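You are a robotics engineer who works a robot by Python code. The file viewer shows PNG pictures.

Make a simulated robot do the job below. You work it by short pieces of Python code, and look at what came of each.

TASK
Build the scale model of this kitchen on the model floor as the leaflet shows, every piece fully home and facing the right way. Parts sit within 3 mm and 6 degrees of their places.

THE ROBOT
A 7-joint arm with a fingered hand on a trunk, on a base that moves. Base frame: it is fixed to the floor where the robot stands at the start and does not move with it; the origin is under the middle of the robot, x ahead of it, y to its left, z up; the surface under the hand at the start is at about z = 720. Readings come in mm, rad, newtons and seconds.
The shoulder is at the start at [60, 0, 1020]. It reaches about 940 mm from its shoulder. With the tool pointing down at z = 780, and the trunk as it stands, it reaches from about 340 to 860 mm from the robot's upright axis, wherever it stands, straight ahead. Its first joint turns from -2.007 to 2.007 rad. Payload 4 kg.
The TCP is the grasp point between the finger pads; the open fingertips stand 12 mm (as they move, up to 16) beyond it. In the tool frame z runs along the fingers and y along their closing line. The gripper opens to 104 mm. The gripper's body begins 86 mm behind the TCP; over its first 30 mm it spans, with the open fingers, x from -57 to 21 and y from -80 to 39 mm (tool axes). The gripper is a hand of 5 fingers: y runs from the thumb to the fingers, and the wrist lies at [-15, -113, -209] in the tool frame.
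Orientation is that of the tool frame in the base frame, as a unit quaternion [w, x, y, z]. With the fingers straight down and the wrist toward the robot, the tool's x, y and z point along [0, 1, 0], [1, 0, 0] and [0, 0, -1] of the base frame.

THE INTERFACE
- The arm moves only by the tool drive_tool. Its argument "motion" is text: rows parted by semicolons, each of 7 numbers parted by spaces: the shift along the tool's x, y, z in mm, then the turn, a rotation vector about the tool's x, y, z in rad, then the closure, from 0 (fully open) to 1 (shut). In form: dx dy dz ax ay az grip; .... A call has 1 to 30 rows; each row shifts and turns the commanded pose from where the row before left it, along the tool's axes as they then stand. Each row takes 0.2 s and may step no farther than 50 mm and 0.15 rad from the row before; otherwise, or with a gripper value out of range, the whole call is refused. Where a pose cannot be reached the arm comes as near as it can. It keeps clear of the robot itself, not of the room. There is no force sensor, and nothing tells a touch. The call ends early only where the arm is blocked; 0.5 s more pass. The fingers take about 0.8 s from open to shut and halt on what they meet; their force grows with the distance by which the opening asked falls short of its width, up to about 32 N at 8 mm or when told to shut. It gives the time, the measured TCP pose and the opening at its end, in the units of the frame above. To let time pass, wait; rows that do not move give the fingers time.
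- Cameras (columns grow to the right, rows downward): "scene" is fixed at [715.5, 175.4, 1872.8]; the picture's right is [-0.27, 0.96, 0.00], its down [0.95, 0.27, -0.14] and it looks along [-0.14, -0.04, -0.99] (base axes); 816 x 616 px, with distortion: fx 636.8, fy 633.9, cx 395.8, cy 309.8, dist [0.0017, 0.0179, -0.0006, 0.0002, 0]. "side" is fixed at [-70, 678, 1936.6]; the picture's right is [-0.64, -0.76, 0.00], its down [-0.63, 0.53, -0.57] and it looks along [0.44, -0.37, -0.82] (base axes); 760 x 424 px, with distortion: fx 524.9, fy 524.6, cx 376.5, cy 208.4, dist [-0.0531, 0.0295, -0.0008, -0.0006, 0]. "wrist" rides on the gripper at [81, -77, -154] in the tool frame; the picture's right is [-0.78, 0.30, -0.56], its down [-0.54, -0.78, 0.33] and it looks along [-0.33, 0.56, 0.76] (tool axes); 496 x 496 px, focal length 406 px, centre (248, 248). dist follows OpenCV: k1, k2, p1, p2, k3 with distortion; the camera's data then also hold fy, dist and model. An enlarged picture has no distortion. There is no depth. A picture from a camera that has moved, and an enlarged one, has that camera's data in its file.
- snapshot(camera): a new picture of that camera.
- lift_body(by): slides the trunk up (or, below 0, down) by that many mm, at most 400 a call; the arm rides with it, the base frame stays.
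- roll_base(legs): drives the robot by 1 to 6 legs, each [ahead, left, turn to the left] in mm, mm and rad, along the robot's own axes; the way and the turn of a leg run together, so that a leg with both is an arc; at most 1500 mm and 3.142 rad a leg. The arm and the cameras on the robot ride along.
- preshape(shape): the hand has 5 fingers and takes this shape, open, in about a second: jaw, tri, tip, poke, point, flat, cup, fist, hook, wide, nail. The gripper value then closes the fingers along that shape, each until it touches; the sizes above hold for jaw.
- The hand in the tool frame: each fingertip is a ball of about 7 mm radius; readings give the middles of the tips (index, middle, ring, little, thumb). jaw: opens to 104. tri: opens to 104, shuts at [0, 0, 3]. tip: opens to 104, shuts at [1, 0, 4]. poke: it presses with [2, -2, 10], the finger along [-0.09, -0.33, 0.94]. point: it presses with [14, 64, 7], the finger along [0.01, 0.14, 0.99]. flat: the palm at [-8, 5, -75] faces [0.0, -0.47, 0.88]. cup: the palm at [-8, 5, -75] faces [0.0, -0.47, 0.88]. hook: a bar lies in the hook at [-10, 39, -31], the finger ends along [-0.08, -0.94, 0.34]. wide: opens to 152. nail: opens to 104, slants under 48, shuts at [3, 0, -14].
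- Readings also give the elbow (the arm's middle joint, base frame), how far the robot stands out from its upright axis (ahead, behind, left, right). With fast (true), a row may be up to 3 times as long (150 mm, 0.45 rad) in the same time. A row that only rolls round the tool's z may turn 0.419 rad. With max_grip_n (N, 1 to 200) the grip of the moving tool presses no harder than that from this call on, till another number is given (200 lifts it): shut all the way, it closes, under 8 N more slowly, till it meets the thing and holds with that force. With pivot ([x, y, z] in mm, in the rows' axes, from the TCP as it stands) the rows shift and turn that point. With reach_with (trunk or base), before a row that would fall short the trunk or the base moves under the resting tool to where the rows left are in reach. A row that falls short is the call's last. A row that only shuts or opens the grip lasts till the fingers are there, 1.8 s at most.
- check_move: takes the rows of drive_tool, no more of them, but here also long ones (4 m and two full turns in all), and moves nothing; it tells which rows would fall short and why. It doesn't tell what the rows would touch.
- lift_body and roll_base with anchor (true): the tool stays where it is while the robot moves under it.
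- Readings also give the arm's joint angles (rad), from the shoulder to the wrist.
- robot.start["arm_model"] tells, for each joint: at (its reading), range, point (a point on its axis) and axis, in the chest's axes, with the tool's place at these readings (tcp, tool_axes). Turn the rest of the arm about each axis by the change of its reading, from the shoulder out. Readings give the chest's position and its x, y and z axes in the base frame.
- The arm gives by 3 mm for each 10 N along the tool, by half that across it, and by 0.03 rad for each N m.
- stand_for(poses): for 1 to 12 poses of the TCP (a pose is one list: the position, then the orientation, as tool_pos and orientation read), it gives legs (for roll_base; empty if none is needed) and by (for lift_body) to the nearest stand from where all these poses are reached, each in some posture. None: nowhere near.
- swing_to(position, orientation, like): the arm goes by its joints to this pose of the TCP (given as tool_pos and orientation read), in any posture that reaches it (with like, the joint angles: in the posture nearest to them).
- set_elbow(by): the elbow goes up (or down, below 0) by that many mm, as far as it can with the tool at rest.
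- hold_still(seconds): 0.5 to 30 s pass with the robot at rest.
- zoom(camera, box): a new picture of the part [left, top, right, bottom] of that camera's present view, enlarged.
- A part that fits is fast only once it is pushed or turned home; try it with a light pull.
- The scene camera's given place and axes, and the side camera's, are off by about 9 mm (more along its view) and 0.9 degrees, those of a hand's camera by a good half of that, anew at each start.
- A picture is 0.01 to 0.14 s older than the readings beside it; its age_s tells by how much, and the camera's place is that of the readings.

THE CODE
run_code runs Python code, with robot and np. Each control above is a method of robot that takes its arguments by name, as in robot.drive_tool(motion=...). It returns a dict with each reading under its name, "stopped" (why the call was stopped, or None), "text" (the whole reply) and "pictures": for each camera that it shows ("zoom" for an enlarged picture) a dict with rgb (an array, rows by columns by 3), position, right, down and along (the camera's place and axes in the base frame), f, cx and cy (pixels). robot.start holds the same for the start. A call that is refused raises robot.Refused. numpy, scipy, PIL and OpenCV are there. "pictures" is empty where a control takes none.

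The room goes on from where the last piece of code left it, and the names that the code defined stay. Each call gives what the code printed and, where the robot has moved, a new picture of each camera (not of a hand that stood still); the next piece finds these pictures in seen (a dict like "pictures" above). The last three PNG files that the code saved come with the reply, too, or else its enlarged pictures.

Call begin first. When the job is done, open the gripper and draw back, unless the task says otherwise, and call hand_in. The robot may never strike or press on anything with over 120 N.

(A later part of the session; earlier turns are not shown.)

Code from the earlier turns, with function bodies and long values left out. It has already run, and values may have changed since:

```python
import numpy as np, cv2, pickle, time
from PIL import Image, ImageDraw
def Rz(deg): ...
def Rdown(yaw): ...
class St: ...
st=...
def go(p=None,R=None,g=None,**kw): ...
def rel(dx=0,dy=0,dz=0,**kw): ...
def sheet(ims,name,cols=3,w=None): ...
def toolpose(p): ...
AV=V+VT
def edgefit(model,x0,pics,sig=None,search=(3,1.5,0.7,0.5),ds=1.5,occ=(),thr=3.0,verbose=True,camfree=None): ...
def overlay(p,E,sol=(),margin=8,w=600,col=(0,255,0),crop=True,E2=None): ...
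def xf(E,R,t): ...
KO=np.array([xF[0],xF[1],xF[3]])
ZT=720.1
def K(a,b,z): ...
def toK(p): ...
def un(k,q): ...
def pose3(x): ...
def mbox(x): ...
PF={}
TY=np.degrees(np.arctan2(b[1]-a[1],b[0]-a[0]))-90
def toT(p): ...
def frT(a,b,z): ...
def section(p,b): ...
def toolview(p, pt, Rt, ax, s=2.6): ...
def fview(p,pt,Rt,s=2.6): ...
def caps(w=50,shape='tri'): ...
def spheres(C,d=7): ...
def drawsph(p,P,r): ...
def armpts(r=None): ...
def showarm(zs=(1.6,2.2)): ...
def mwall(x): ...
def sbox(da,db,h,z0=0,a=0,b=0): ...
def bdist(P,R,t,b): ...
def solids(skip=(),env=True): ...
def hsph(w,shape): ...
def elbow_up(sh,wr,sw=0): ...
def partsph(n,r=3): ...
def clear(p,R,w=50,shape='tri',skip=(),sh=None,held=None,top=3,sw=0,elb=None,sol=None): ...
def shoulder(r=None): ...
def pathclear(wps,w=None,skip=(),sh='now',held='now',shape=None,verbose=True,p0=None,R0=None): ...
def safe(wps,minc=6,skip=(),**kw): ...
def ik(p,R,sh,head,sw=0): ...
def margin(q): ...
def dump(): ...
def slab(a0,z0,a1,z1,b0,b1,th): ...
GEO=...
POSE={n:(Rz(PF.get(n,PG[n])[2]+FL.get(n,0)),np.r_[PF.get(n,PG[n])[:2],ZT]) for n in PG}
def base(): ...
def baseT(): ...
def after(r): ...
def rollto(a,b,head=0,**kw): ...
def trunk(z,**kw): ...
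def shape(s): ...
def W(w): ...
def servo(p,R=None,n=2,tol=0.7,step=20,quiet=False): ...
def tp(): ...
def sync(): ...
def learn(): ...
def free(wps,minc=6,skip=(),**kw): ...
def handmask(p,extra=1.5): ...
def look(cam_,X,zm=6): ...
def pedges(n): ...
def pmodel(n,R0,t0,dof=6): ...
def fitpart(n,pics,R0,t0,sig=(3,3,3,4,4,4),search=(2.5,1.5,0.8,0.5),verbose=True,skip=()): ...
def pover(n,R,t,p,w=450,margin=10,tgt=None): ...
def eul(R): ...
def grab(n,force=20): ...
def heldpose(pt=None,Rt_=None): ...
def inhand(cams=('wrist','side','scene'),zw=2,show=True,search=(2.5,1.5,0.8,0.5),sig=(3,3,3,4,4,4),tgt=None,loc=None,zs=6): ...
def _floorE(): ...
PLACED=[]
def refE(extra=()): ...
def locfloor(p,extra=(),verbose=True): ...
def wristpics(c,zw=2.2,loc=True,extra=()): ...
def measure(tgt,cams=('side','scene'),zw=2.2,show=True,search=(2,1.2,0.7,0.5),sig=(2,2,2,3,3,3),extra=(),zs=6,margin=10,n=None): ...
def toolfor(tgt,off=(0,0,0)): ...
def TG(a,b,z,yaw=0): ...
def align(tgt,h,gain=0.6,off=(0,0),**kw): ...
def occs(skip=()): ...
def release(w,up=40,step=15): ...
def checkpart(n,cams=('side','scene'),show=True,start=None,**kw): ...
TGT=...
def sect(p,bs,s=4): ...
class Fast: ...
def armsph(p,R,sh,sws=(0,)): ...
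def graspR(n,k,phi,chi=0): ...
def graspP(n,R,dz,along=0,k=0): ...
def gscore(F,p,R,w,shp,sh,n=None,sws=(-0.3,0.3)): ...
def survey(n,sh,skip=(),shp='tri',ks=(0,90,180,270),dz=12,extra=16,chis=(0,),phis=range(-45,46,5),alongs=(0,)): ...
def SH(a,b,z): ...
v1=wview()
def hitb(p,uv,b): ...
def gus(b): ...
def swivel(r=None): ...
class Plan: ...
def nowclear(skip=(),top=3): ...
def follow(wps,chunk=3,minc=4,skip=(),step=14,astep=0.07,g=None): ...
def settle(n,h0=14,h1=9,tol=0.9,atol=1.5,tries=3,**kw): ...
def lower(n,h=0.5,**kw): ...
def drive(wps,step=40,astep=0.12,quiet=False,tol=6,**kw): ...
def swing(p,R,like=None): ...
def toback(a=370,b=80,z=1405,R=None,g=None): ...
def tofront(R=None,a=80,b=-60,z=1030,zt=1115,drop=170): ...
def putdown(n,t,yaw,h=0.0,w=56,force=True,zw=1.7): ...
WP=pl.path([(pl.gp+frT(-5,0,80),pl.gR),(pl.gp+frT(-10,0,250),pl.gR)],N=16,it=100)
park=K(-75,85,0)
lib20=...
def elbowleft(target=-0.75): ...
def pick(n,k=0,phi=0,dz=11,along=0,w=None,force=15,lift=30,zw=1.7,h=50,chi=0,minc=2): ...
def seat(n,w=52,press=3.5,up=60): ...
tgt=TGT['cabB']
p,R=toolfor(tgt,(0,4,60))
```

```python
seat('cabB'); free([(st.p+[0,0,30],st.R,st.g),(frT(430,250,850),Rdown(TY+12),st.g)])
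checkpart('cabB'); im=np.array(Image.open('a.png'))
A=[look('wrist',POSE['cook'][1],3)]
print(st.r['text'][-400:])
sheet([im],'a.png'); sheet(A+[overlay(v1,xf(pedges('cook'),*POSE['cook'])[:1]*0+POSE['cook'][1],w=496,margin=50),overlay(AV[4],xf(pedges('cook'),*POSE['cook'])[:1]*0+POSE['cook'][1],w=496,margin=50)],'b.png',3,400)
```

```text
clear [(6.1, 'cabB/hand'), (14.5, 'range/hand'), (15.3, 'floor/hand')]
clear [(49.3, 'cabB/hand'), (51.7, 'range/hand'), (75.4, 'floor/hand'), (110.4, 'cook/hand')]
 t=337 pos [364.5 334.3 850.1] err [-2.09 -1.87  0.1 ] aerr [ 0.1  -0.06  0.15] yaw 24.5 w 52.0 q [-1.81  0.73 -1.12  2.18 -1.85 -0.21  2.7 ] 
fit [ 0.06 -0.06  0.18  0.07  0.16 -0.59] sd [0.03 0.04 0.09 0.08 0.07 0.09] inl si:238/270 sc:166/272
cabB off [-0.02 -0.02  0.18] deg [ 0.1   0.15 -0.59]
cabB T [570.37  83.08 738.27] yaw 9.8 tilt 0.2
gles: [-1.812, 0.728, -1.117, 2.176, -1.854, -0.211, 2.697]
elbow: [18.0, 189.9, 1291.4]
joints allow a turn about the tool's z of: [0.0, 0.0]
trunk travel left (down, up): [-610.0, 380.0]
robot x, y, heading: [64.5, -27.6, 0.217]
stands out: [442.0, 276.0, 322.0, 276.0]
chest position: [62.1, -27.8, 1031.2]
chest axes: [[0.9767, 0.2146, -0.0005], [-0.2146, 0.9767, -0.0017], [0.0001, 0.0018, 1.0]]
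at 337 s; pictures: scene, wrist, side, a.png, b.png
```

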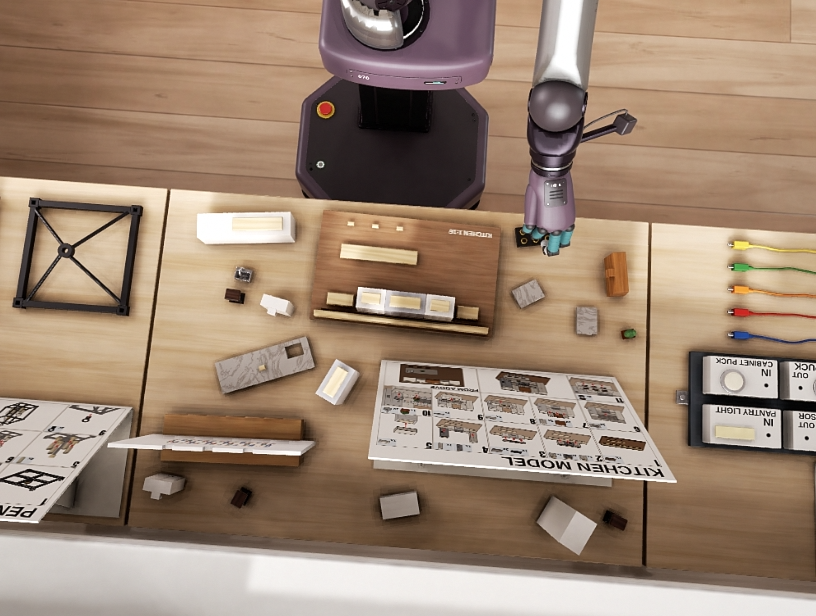

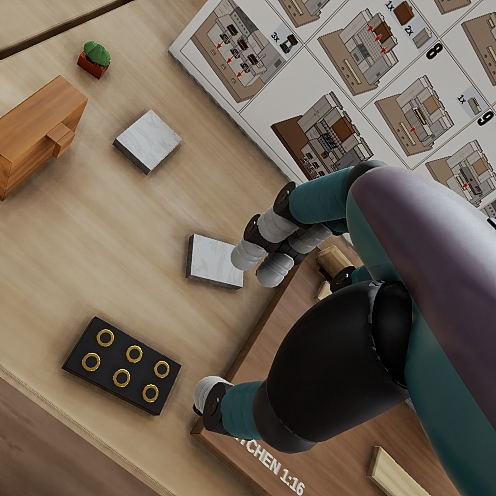

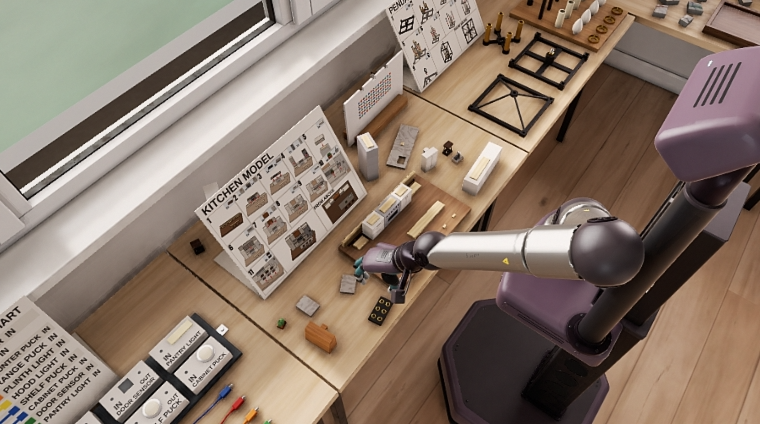

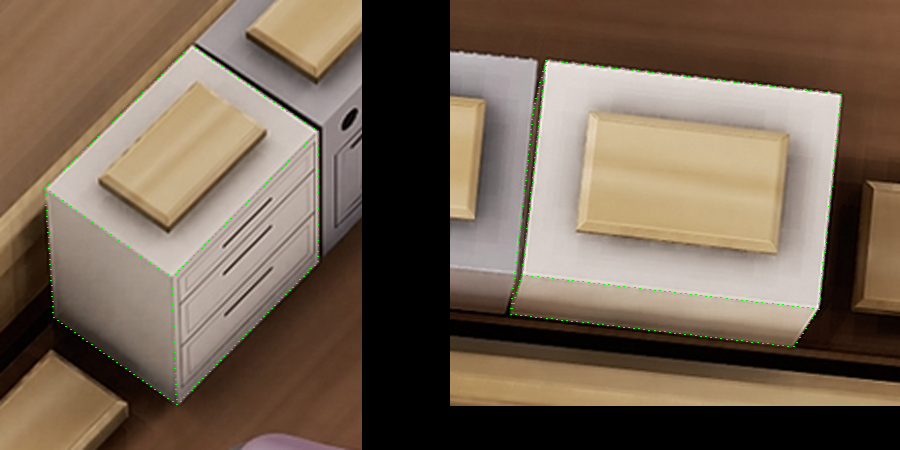

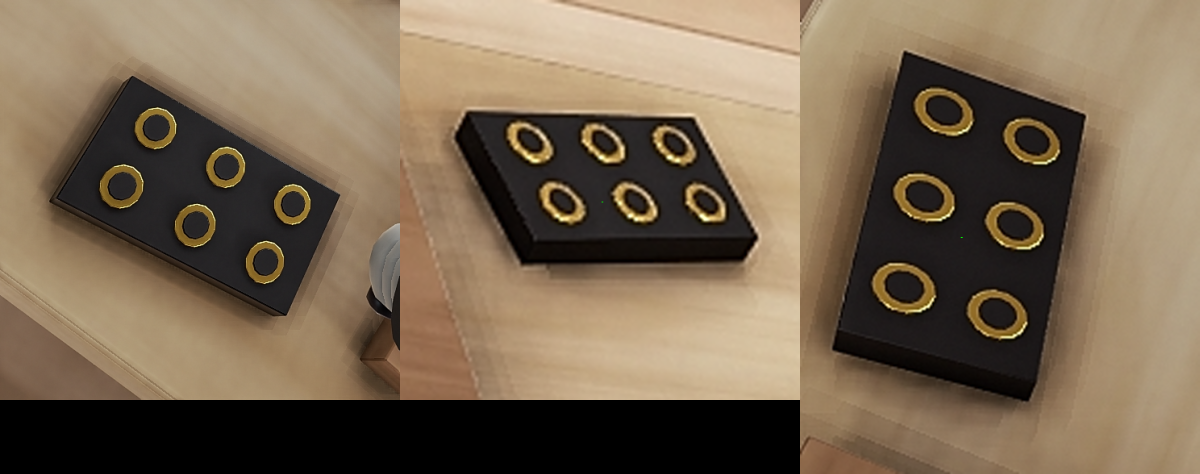

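```python
lib21=r'''
def pickflat(n,k=0,force=6,w=None,zt=10.0,zw=2.0,lift=20,along=0,z0=None,phi=0,chi=0):
    R=graspR(n,k,phi,chi); Rp,t=POSE[n]; z0=ZT if z0 is None else z0; p=np.r_[t[:2],z0+zt]+Rp@Rz(k)@[0,along,0]; b=GEO[n][0]; w=w or (b[1]-b[0] if k%180==0 else b[3]-b[2])+14
    free([(p+[0,0,45],R,W(w))],minc=4,quiet=True); free([(p+[0,0,14],R,W(w))],minc=2,step=20,quiet=True)
    wp=look('wrist',t,zw); R1,t1=fitpart(n,[wp],Rp,t,sig=(2,2,2,.3,.3,1.5)); d=(t1-t)-(toolpose(wp)[0]-st.p)*0.5; print('seen offset',d)
    d=np.clip(d,-2,2)*[0.7,0.7,0.5]
    go(p+d,R,step=5); print(np.array(st.r['fingertips'])[[0,1,4]].tolist())
    grab(n,force); rel(dz=lift,step=7,quiet=True); learn()
    inhand(cams=('wrist','side'),zw=zw,search=(4,2.5,1.5,0.8,0.5),sig=(4,4,4,8,8,8))
'''
open('lib21.py','w').write(lib21); exec(lib21)
rollto(30,90,anchor=True); print(np.array(st.r['joint angles'])); elbowleft()
pickflat('cook')
```

```text
base (array([27.74, 87.9 ]), np.float64(-0.14389647832179975)) tcpT [427.55 250.46 849.  ] yawT 12.1
[-0.67  0.28 -0.2   2.37 -2.43  0.17  2.68]
sw 1.10 [ 0.71  1.1   1.5   2.37 -1.98  1.15  1.66]
clear [(37.2, 'cook/hand'), (44.0, 'table/hand'), (58.4, 'ct2/hand'), (102.2, 'floor/hand')]
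clear [(10.6, 'cook/hand'), (13.0, 'table/hand'), (36.7, 'ct2/hand')]
fit [ 0.68 -0.44 -2.02  0.07  0.27 -0.31] sd [0.19 0.06 0.36 0.24 0.25 0.13] inl wr:139/150
seen offset [ 0.35 -0.12 -1.53]
 t=350 pos [352.5 337.8 732.1] err [-0.06  1.4   2.76] aerr [ 0.35 -0.1   0.06] yaw 22.2 w 51.0 q [ 0.52  1.35  1.1   2.35 -2.45  1.24  1.95] 
[[8.3, 31.7, 4.2], [-8.9, 31.5, 3.8], [1.0, -34.7, 2.9]]
grip w 41.2 [[7.7, 22.6, 3.7], [-8.7, 23.5, 3.4], [0.0, -32.3, 2.9]]
fit [-2.08  1.81 -1.16  4.68  6.27 -2.86] sd [1.53 0.55 3.65 2.1  0.95 0.59] inl wr:33/125
in hand: shift [ 2.99 -1.54  1.12] turn [4.05 6.71 2.84]
fit [-0.97  0.46 -0.47  0.01 -0.02 -0.04] sd [0.47 0.39 1.38 0.3  0.29 0.26] inl si:30/116
fixed cams - wrist (K axes) [-0.87  0.63 -0.47]
at 353 s; pictures: scene, wrist, side, a.png
```

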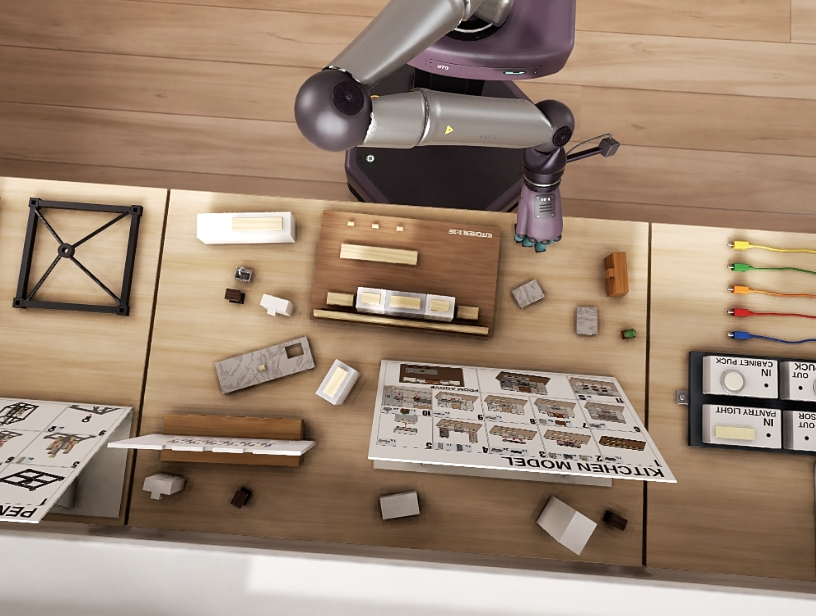

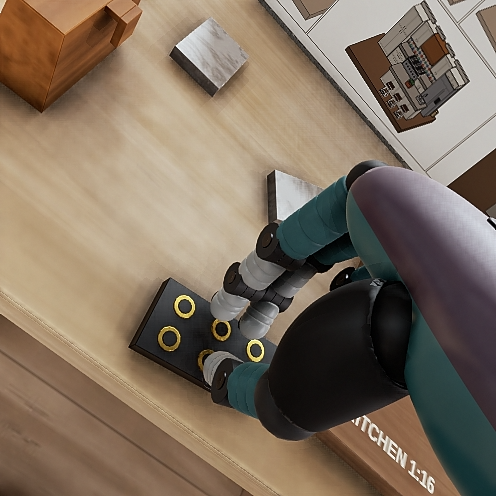

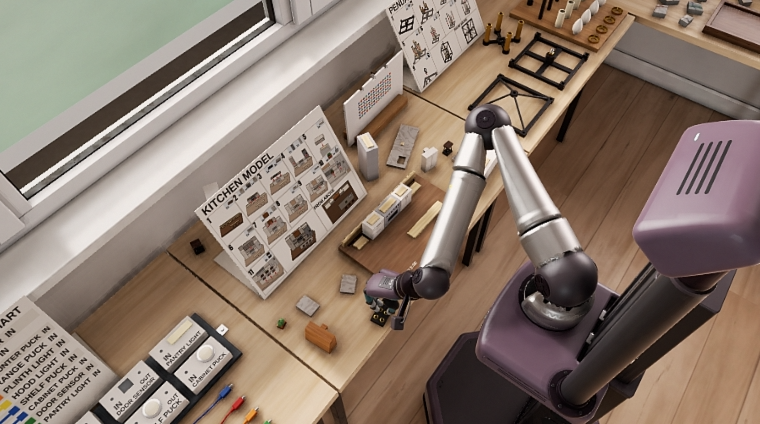

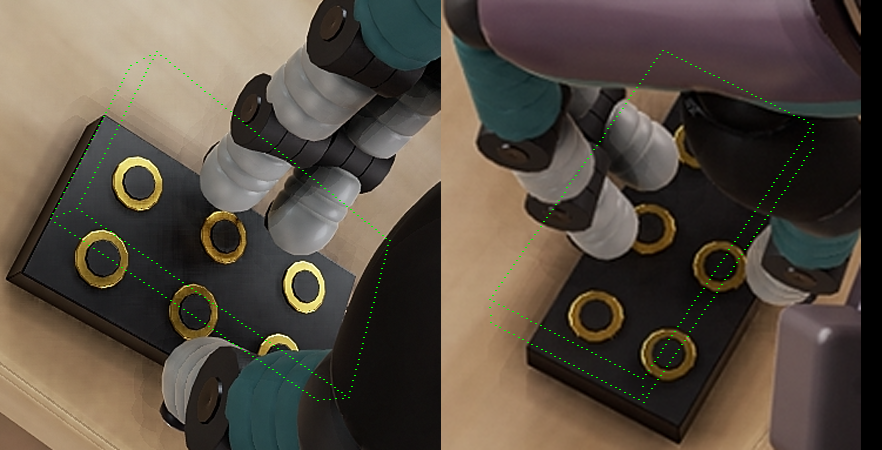

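```python
st.held=None; go(g=W(50),quiet=True); rel(dz=15,quiet=True)
R0,t0=Rz(PF['cook'][2]),np.r_[PF['cook'][:2],ZT]; POSE['cook']=(R0,t0)
pics=[look('wrist',t0,2),look('side',t0)]; R,t=fitpart('cook',pics,R0,t0,sig=(5,5,.3,.2,.2,5),search=(5,3,1.5,0.7)); POSE['cook']=(Rz(np.degrees(np.arctan2(R[1,0],R[0,0]))),np.r_[t[:2],ZT])
lib21=r'''
def flatpose(n,z0=None):
    R,t=POSE[n]; POSE[n]=(Rz(np.degrees(np.arctan2(R[1,0],R[0,0]))),np.r_[t[:2],ZT if z0 is None else z0])
def pickflat(n,k=0,force=9,w=None,zt=12.0,zw=2.0,lift=20,along=0,z0=None,phi=0,chi=0,h=45):
    R=graspR(n,k,phi,chi); Rp,t=POSE[n]; z0=ZT if z0 is None else z0; p=np.r_[t[:2],z0+zt]+Rp@Rz(k)@[0,along,0]; b=GEO[n][0]; w=w or (b[1]-b[0] if k%180==0 else b[3]-b[2])+11
    free([(p+[0,0,h],R,W(w))],minc=3,quiet=True); free([(p+[0,0,12],R,W(w))],minc=1,step=20,quiet=True)
    wp=look('wrist',t,zw); R1,t1=fitpart(n,[wp],Rp,t,sig=(2,2,.7,.3,.3,1.5)); d=(t1-t)-(toolpose(wp)[0]-st.p)*0.5; print('seen offset',d)
    d=np.clip(d,-2,2)*[0.7,0.7,0.0]
    go(p+d-[0,0,0.7],R,step=5); print(np.array(st.r['fingertips'])[[0,1,4]].tolist())
    grab(n,force); rel(dz=lift,step=7,quiet=True); learn(); print('w',st.r['gripper_width'])
    inhand(cams=('wrist','side'),zw=zw,search=(4,2.5,1.5,0.8,0.5),sig=(4,4,4,8,8,8))
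'''
open('lib21.py','w').write(lib21); exec(lib21)
pickflat('cook',h=25)
```

```text
fit [-6.06 -2.86 -0.02  0.09  0.13 -1.95] sd [0.12 0.05 0.24 0.18 0.17 0.12] inl wr:118/146 si:50/103
clear [(20.1, 'cook/hand'), (26.0, 'table/hand'), (48.4, 'floor/hand'), (50.9, 'ct2/hand')]
clear [(9.6, 'cook/hand'), (13.0, 'table/hand'), (36.8, 'floor/hand')]
fit [ 0.57 -0.07 -0.62  0.16  0.32  0.09] sd [0.17 0.06 0.34 0.25 0.25 0.15] inl wr:139/148
seen offset [ 0.47 -0.47 -0.6 ]
 t=358 pos [346.6 334.5 733.2] err [0.02 1.2  1.8 ] aerr [-0.03  0.16  0.1 ] yaw 20.3 w 46.4 q [ 0.5   1.36  1.1   2.37 -2.44  1.28  1.99] 
[[7.5, 30.0, 4.6], [-8.9, 30.0, 3.5], [0.3, -31.7, 3.1]]
grip w 31.3 [[9.1, 21.6, 3.8], [-8.5, 22.4, 4.0], [-0.4, -24.7, 2.7]]
w 30.8
fit [ 0.77  0.17 -0.12  0.96  1.72 -0.23] sd [0.29 0.07 0.56 0.37 0.36 0.17] inl wr:103/108
in hand: shift [0.01 0.68 0.11] turn [1.29 1.5  0.23]
fit [-0.28  0.24 -0.29 -0.11 -0.17  0.06] sd [0.45 0.36 1.33 0.29 0.29 0.23] inl si:69/101
fixed cams - wrist (K axes) [-0.22  0.28 -0.29]
at 360 s; pictures: scene, wrist, side, a.png
```

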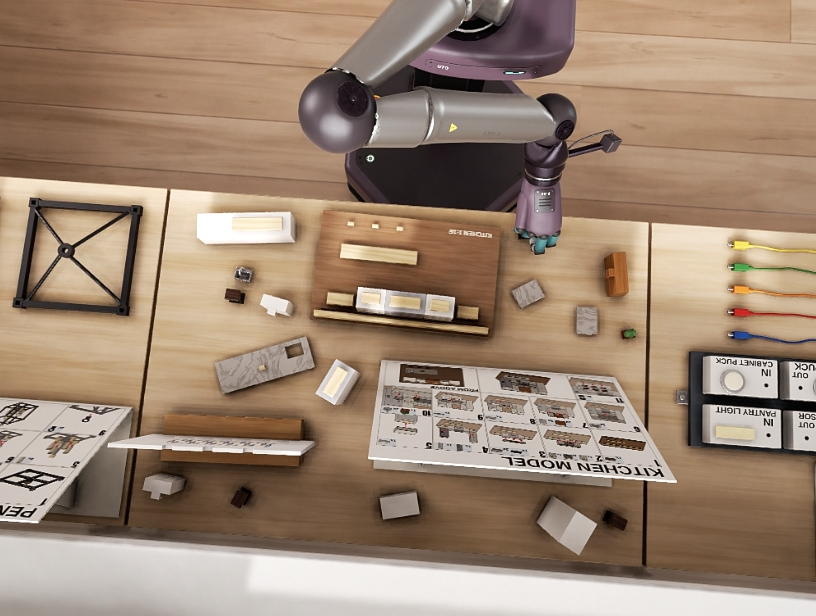

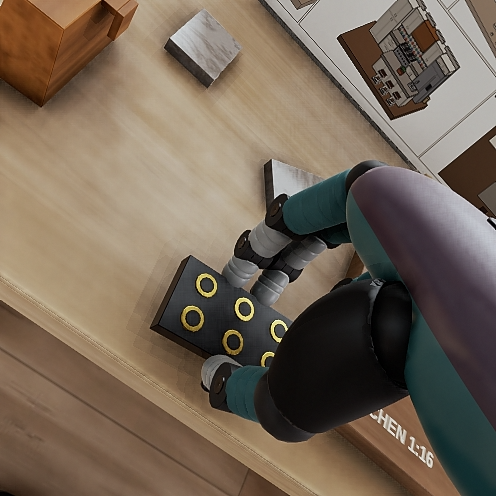

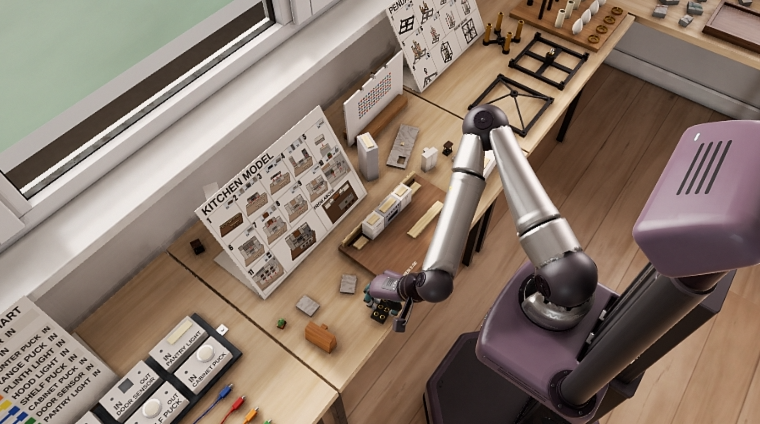

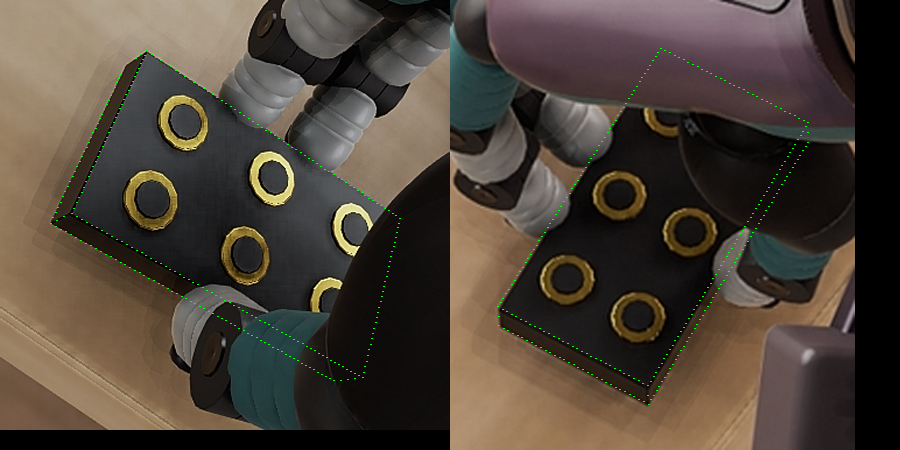

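```python
def ontop(n,h=51.6):
    R,t=POSE[n]; return (Rz(np.degrees(np.arctan2(R[1,0],R[0,0]))),np.r_[t[:2],KO[2]+h])
TGT['cook']=ontop('range'); tgt=TGT['cook']; p,R=toolfor(tgt,(0,0,12))
free([(np.r_[st.p[:2],p[2]+10],st.R,1),(p+[0,0,10],R,1),(p,R,1)],minc=2,step=30)
settle('cook',h1=7,zw=2)
```

```text
clear [(8.7, 'range/held'), (12.1, 'cabA/held'), (12.3, 'cabB/held'), (20.3, 'cabB/hand')]
 t=364 pos [549.6 143.8 814.3] err [-0.84 -1.33  0.  ] aerr [ 0.02 -0.12 -0.06] yaw 11.1 w 30.7 q [ 1.16  1.18  1.28  2.04 -2.03  0.79  1.21] 
locfloor [ 0.4  -0.05  0.7   0.39 -0.07 -0.31] inl 0.73 of 252 sd [0.13 0.07 0.26]
fit [-0.41 -0.14  0.81 -0.75 -1.2   0.64] sd [0.11 0.04 0.2  0.31 0.29 0.14] inl wr:99/108 si:54/79 sc:33/44
cook off (a,b,z) [-1.43 -1.13 11.44] deg [-0.93 -1.21  0.58] tool-cmd [-0.99 -0.85 -1.38]
w 30.7 [[9.1, 21.6, 3.8], [-9.4, 22.2, 3.8], [-0.4, -24.7, 2.7]]
locfloor [-0.47  0.29 -0.43  0.38 -0.03 -0.39] inl 0.73 of 213 sd [0.13 0.07 0.3 ]
fit [ 0.01  0.14  0.08  1.45 -0.05  0.28] sd [0.11 0.04 0.2  0.34 0.39 0.15] inl wr:90/108 si:43/75 sc:58/70
cook off (a,b,z) [-0.37  0.15  7.08] deg [ 1.46 -0.34  0.32] tool-cmd [-0.43 -0.11 -0.  ]
at 365 s; pictures: scene, wrist, side, a.png
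```

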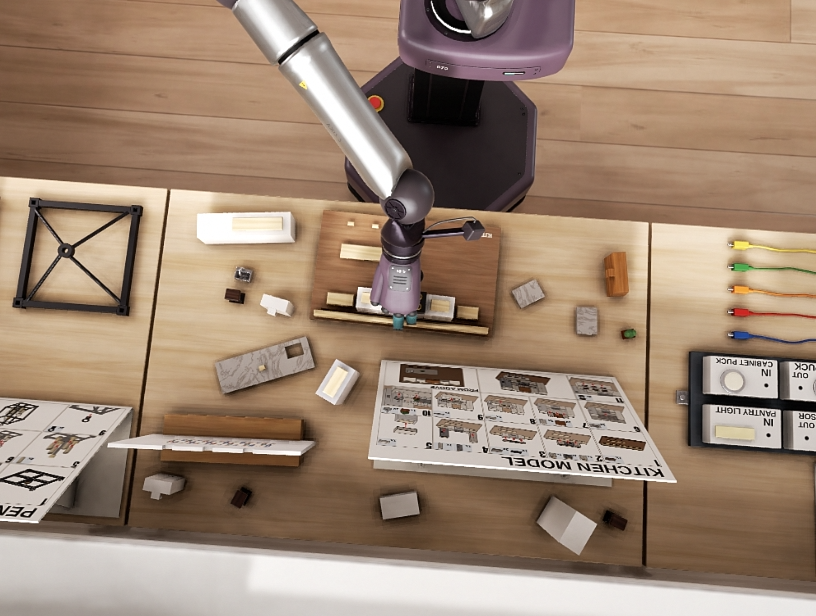

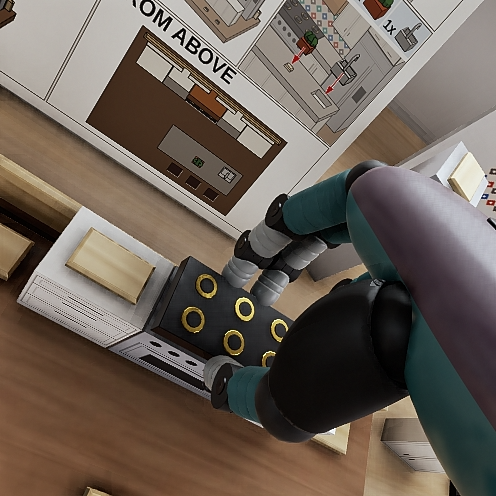

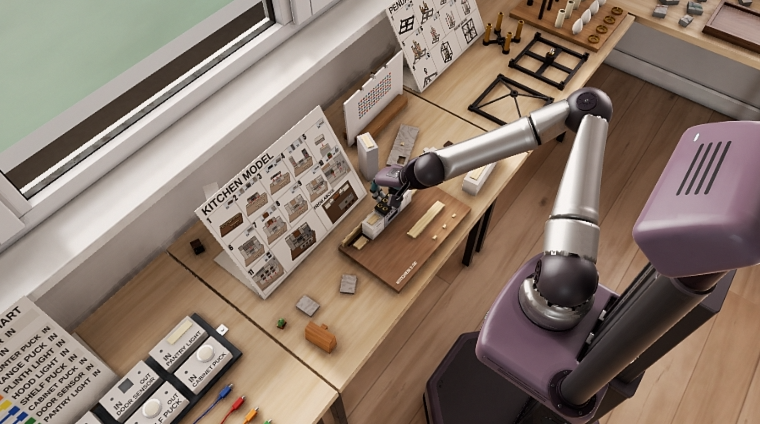

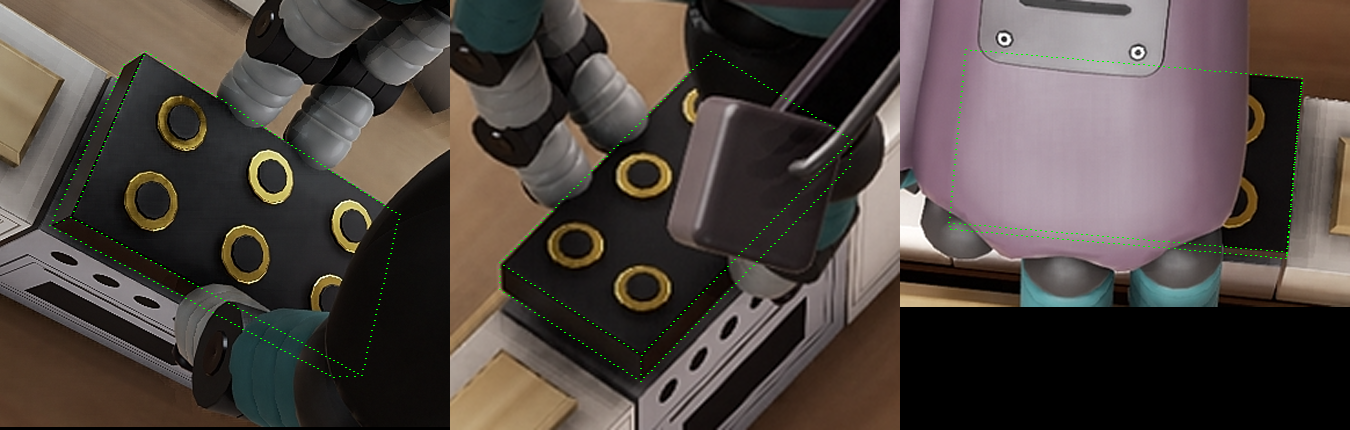

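```python
lower('cook',h=0,zw=2,show=False)
if measure.e[2]<1.6:
    seat('cook',w=50,press=2.5,up=40); free([(frT(520,230,860),Rdown(TY+30),st.g)],quiet=True); checkpart('cook')
```

```text
locfloor [-0.19  0.66 -0.55  0.44 -0.07 -0.2 ] inl 0.89 of 195 sd [0.12 0.07 0.29]
fit [-0.1  -0.23  0.07 -2.73 -0.45 -1.19] sd [0.11 0.05 0.21 0.34 0.29 0.16] inl wr:70/108 si:42/54 sc:29/36
cook off (a,b,z) [0.07 0.3  1.63] deg [-2.83  0.11 -1.24] tool-cmd [0.23 0.73 1.56]
at 366 s; pictures: scene, wrist, side, 603_zoom.png, 604_zoom.png, 605_zoom.png
```

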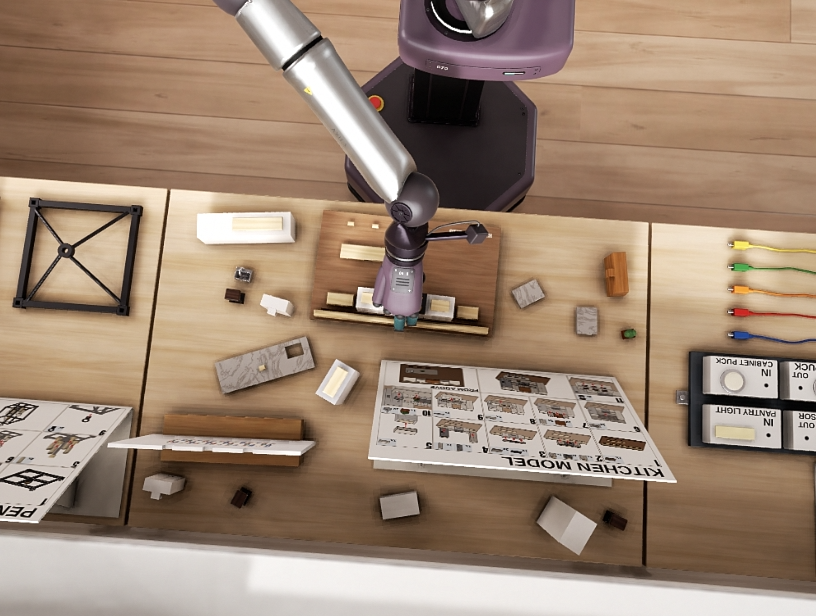

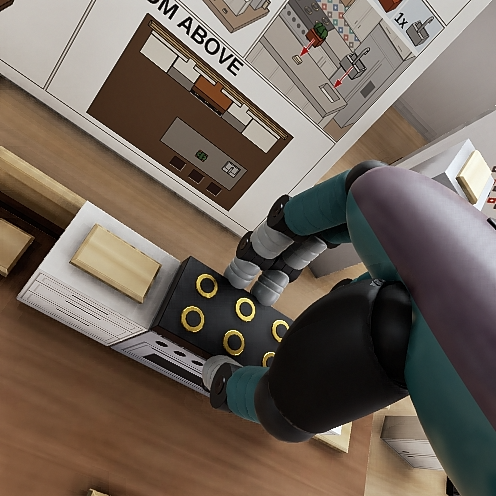

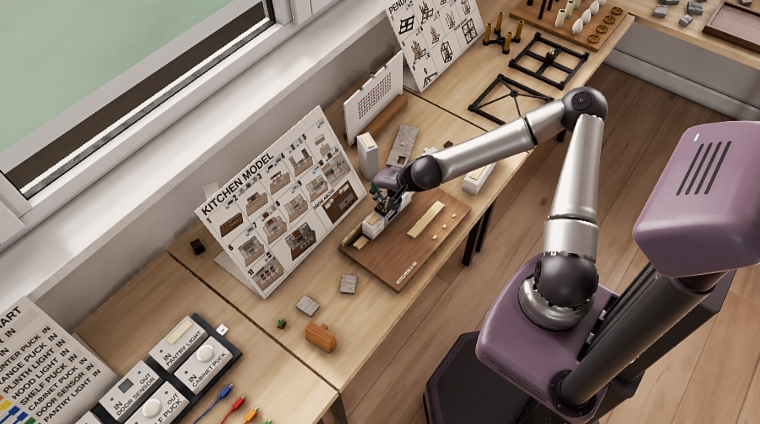

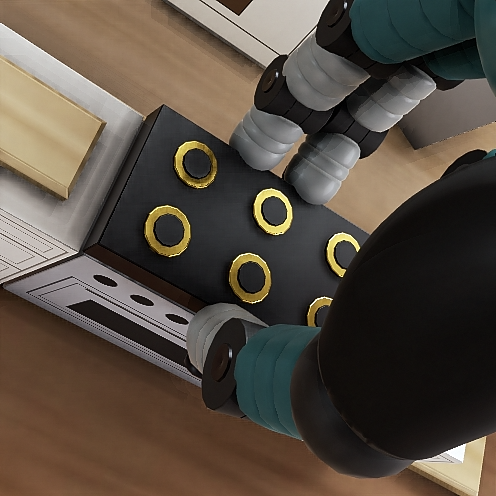

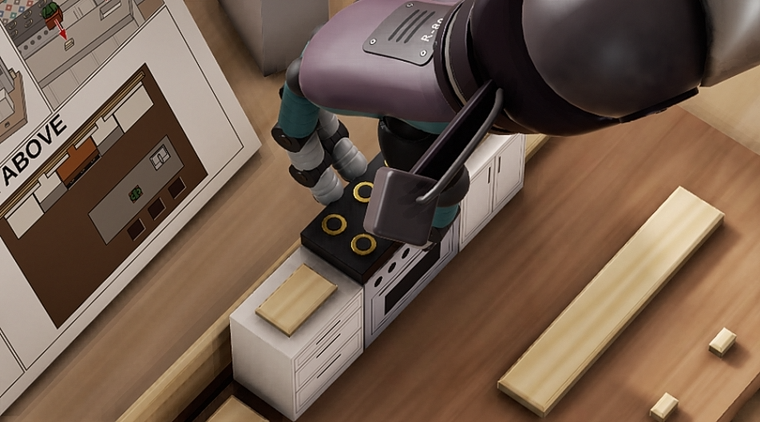

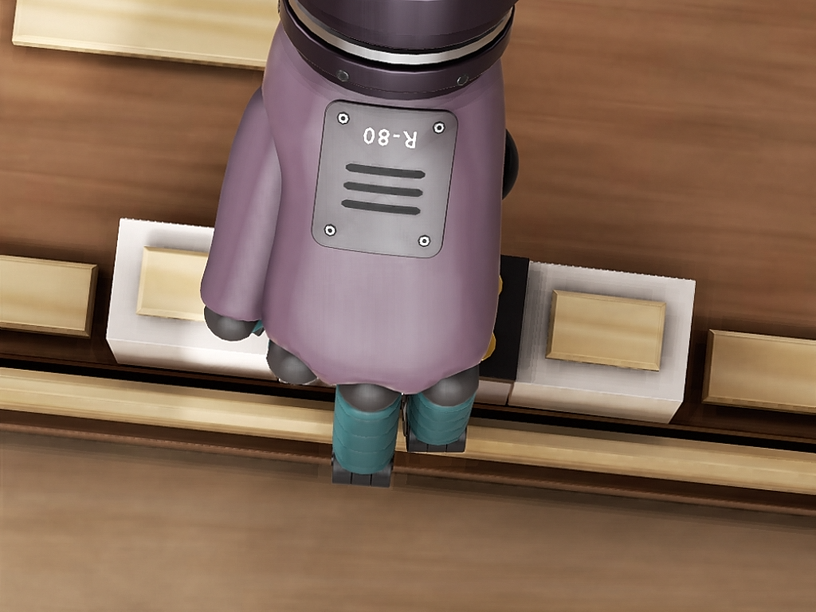

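```python
seat('cook',w=50,press=1.6,up=40); free([(frT(520,230,860),Rdown(TY+30),st.g)],quiet=True); checkpart('cook');
```

```text
clear [(6.3, 'cook/hand'), (11.3, 'range/hand'), (24.8, 'cabB/hand')]
clear [(32.8, 'cook/hand'), (39.8, 'cabB/hand'), (39.8, 'range/hand'), (79.4, 'floor/hand')]
fit [ 1.8   0.07  9.78  0.18  7.39 -0.62] sd [0.16 0.04 1.12 0.57 0.45 0.1 ] inl sc:179/211
cook off [ 1.22 -0.13  9.82] deg [ 1.51  7.23 -0.62]
cook T [569.49  23.08 799.51] yaw 10.4 tilt 7.4
at 371 s; pictures: scene, wrist, side, a.png
```

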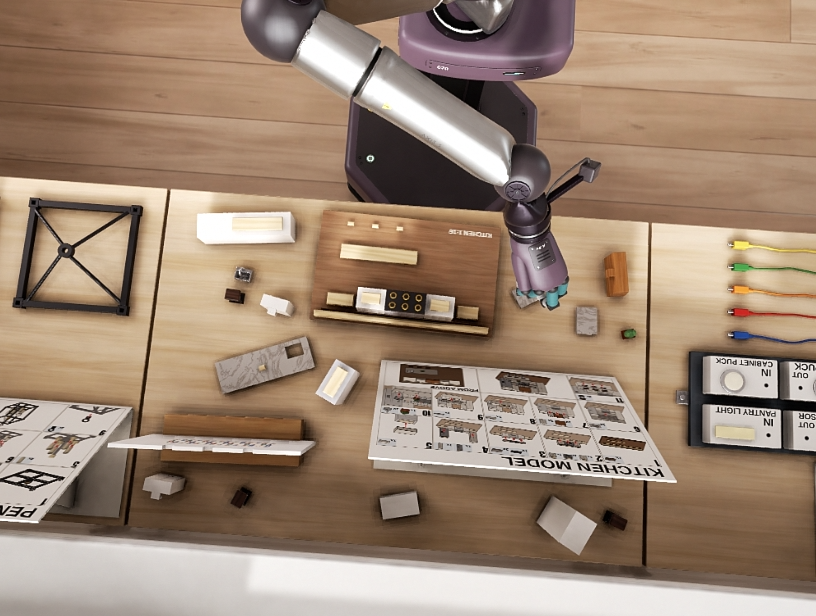

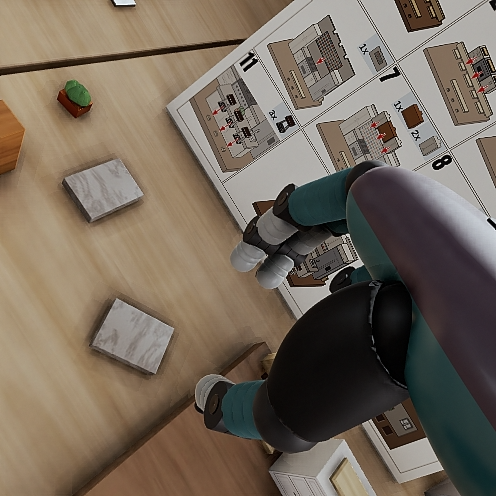

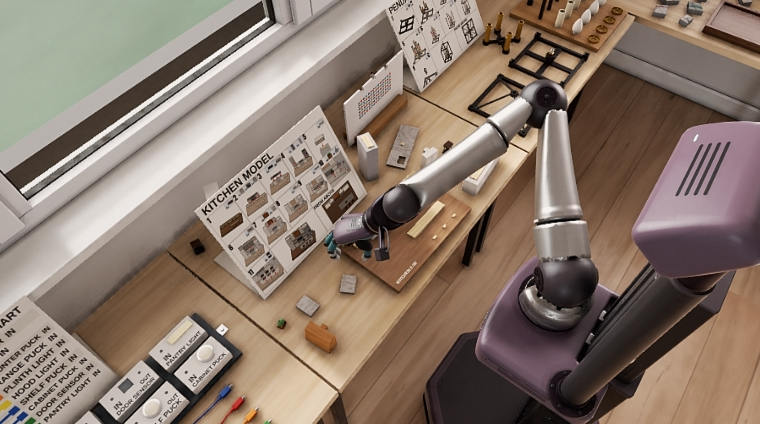

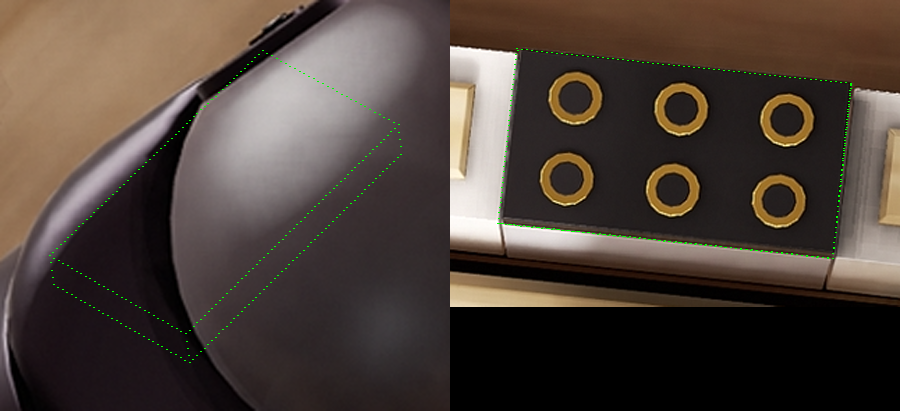

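```python
free([(frT(440,330,850),Rdown(TY+30),st.g)],quiet=True); checkpart('cook',start=TGT['cook'],sig=(1.5,1.5,1.5,2,2,2));
```

```text
clear [(72.3, 'hood/hand'), (115.7, 'floor/hand'), (116.3, 'ct2/hand'), (118.9, 'table/hand')]
fit [ 0.16  0.02  0.34  0.07  1.64 -0.42] sd [0.03 0.05 0.09 0.19 0.31 0.08] inl si:178/205 sc:144/209
cook off [0.04 0.02 0.34] deg [ 0.36  1.6  -0.42]
cook T [568.31  23.27 790.03] yaw 10.5 tilt 1.6
at 373 s; pictures: scene, wrist, side, a.png
```

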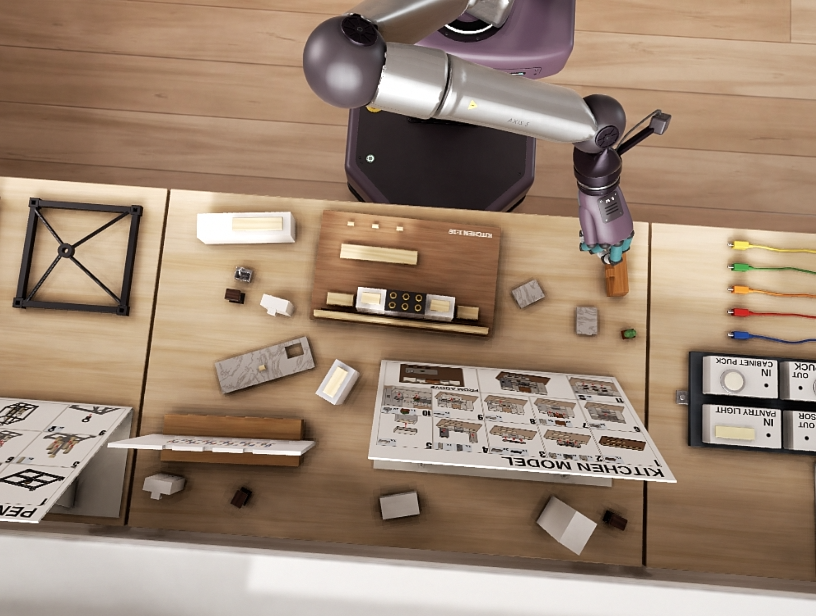

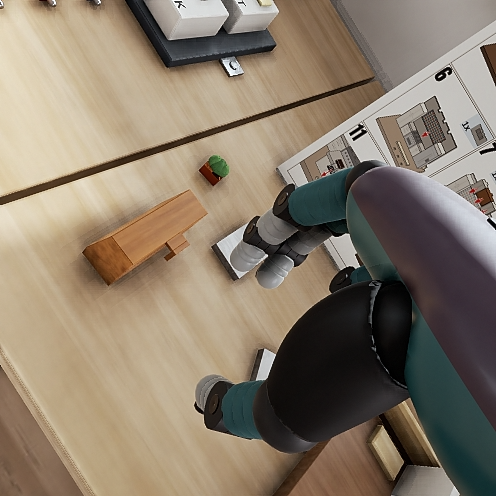

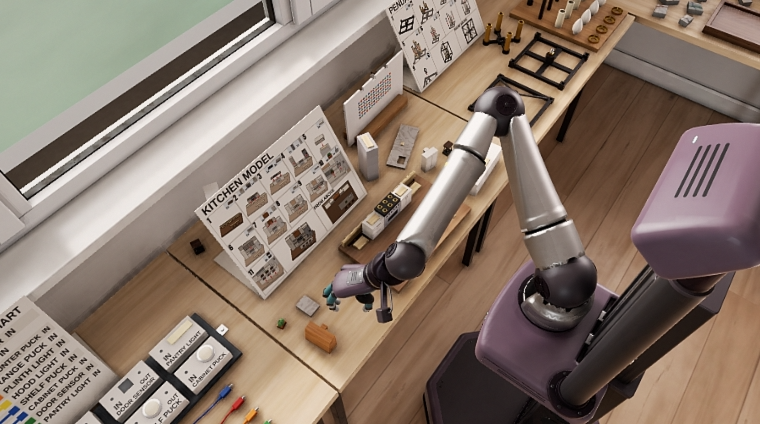

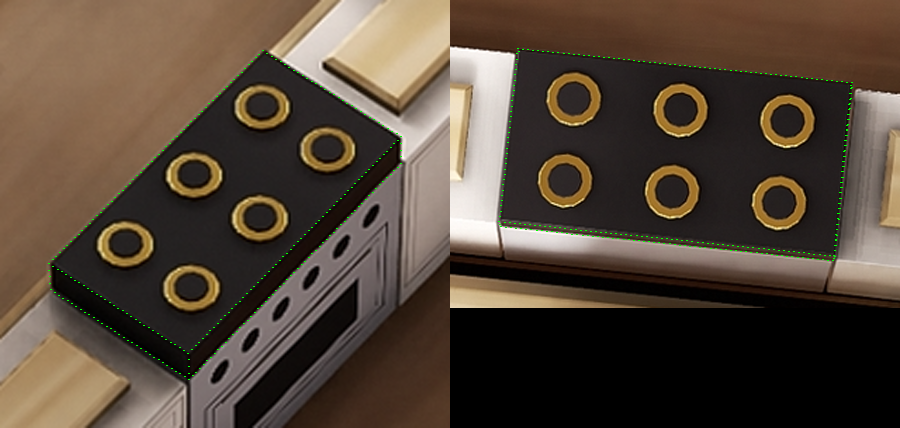

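```python
POSE['cook']=TGT['cook']
pickflat('ct2')
assert edgefit.inl[0]>0.3 and 27<st.r['gripper_width']<36
TGT['ct2']=ontop('cabA'); tgt=TGT['ct2']; p,R=toolfor(tgt,(0,-2,14))
free([(np.r_[st.p[:2],p[2]+15],st.R,1),(p+[0,0,15],R,1),(p,R,1)],minc=0,step=30)
settle('ct2',h1=7,zw=2.2)
```

```text
clear [(38.9, 'ct2/hand'), (46.0, 'table/hand'), (49.5, 'floor/hand'), (63.8, 'hood/hand')]
clear [(9.7, 'ct2/hand'), (13.0, 'table/hand'), (36.5, 'floor/hand')]
fit [ 1.76  0.08 -1.04 -0.12  0.45 -0.02] sd [0.17 0.04 0.28 0.23 0.23 0.13] inl wr:112/132
seen offset [ 0.5  -0.47 -1.06]
 t=376 pos [462.  351.6 732.6] err [-0.53 -0.59  1.2 ] aerr [-0.21  0.09 -0.16] yaw 43.2 w 46.5 q [ 0.68  1.36  1.14  2.03 -2.24  0.72  1.2 ] 
[[8.8, 31.2, 4.4], [-8.5, 30.4, 4.2], [0.0, -30.5, 2.6]]
grip w 31.8 [[7.3, 22.1, 4.2], [-8.5, 21.8, 4.4], [-1.6, -24.5, 3.1]]
w 31.4
fit [-1.23 -1.75  0.95 -0.38  0.96 -0.64] sd [0.33 0.06 0.54 0.48 0.38 0.16] inl wr:92/97
in hand: shift [-0.39 -2.17 -0.94] turn [0.96 0.39 0.64]
fit [-0.83  0.1   0.59 -0.05 -0.23  0.02] sd [0.55 0.35 1.26 0.27 0.27 0.22] inl si:87/112
fixed cams - wrist (K axes) [-0.78  0.25  0.59]
clear [(6.8, 'cook/held'), (10.1, 'cabA/held'), (14.6, 'range/held'), (24.7, 'cabB/held')]
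 t=382 pos [561.3  83.3 817.4] err [-0.73 -0.28  2.14] aerr [ 0.38 -0.1  -0.  ] yaw 10.9 w 30.9 q [ 1.26  1.1   1.21  1.97 -1.86  0.6   1.  ] 
locfloor [ 0.2   0.69  0.03  0.38  1.15 -1.04] inl 0.68 of 292 sd [0.11 0.08 0.23]
fit [ 0.42 -0.26 -0.56 -1.28 -0.06  1.17] sd [0.09 0.06 0.16 0.28 0.31 0.13] inl wr:93/95 si:23/76 sc:21/66
ct2 off (a,b,z) [ 0.81 -2.73 13.62] deg [-1.08 -0.06  1.21] tool-cmd [ 0.51 -0.32 -0.09]
w 30.9 [[9.8, 22.4, 4.0], [-9.2, 21.8, 4.5], [-0.9, -24.0, 3.1]]
locfloor [ 0.08  0.52 -0.07  0.39  1.38 -1.24] inl 0.69 of 269 sd [0.1  0.07 0.25]
fit [-0.45  0.04  1.06 -0.93  0.27 -0.39] sd [0.11 0.04 0.21 0.33 0.32 0.14] inl wr:68/95 si:32/76 sc:50/70
ct2 off (a,b,z) [-0.17  0.6   7.3 ] deg [-0.92  0.53 -0.24] tool-cmd [ 0.31  0.56 -0.76]
at 383 s; pictures: scene, wrist, side, a.png
```

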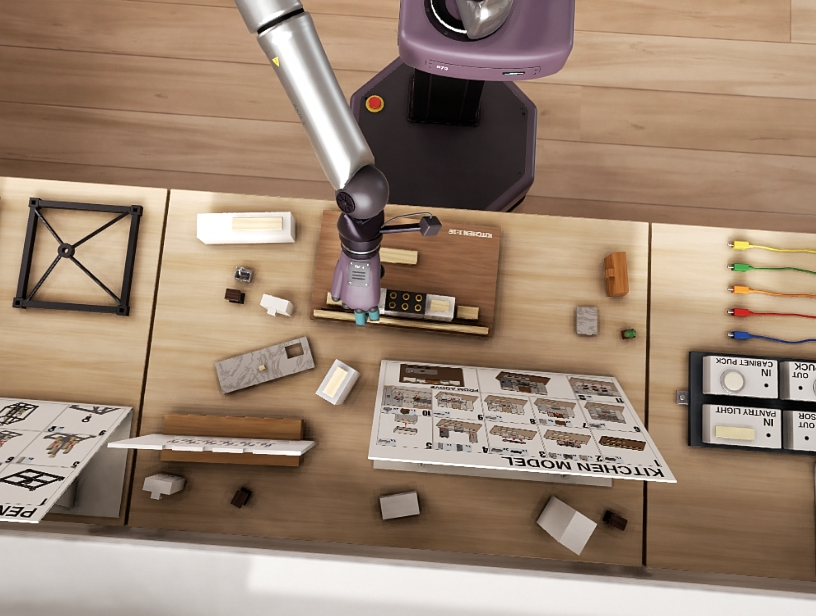

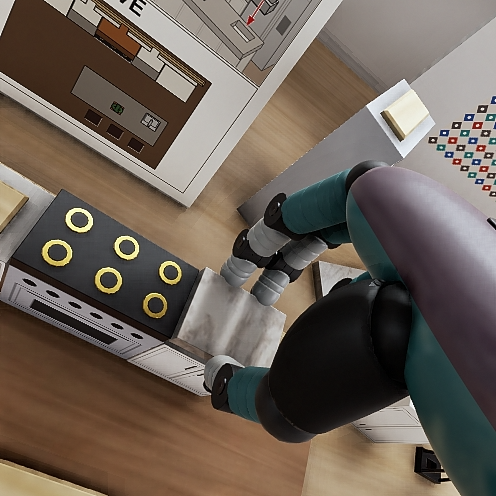

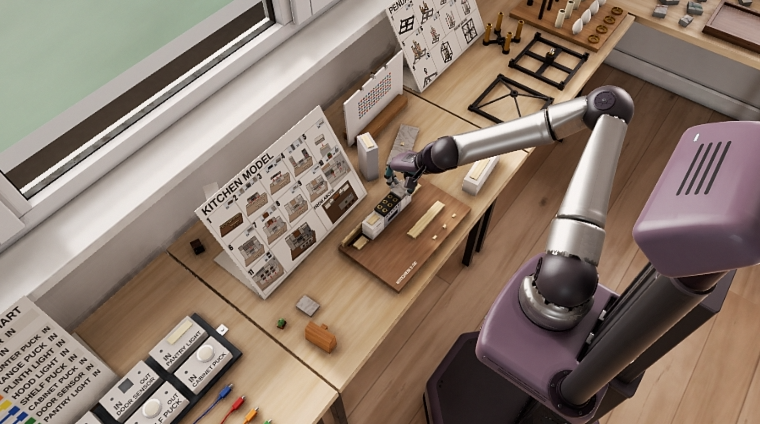

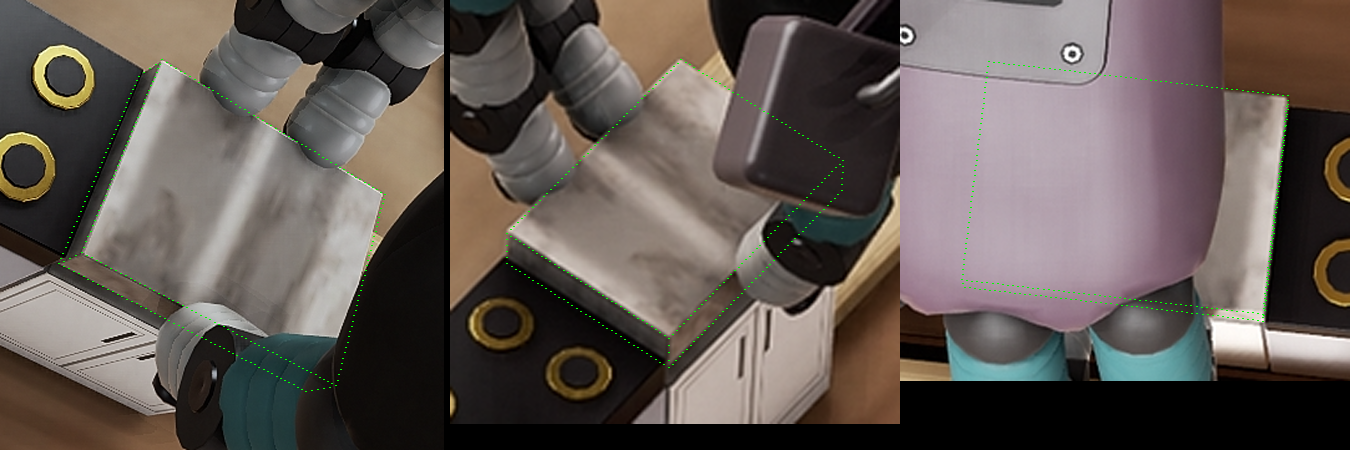

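```python
lower('ct2',h=0,zw=2.2,show=False); e=measure.e.copy()
if e[2]<2.2:
    seat('ct2',w=50,press=1.8,up=40); free([(frT(480,250,870),Rdown(TY+50),st.g),(frT(560,350,850),Rdown(TY+90),st.g)],quiet=True); checkpart('ct2',sig=(1.5,1.5,1.5,2,2,2))
```

```text
locfloor [ 0.72 -0.26  0.5   0.11  1.04  0.36] inl 0.62 of 273 sd [0.1  0.07 0.22]
fit [ 0.4   0.11 -0.12 -0.57  0.45 -1.52] sd [0.1  0.05 0.19 0.32 0.32 0.15] inl wr:58/94 si:35/57 sc:50/69
ct2 off (a,b,z) [ 0.2  -1.04  0.7 ] deg [-0.86  0.65 -1.74] tool-cmd [-0.16 -0.97  0.82]
clear [(6.0, 'ct2/hand'), (10.3, 'cabA/hand'), (15.1, 'cook/hand')]
clear [(33.2, 'ct2/hand'), (33.3, 'cook/hand'), (40.0, 'cabA/hand'), (40.0, 'range/hand')]
fit [ 0.56 -0.73  0.57 -1.31  0.52 -1.49] sd [0.04 0.05 0.17 0.38 0.53 0.13] inl si:75/83 sc:145/182
ct2 off [ 0.37 -0.91  0.57] deg [-1.2   0.75 -1.49]
ct2 T [566.3  -37.44 790.27] yaw 8.8 tilt 1.4
at 392 s; pictures: scene, wrist, side, a.png
```

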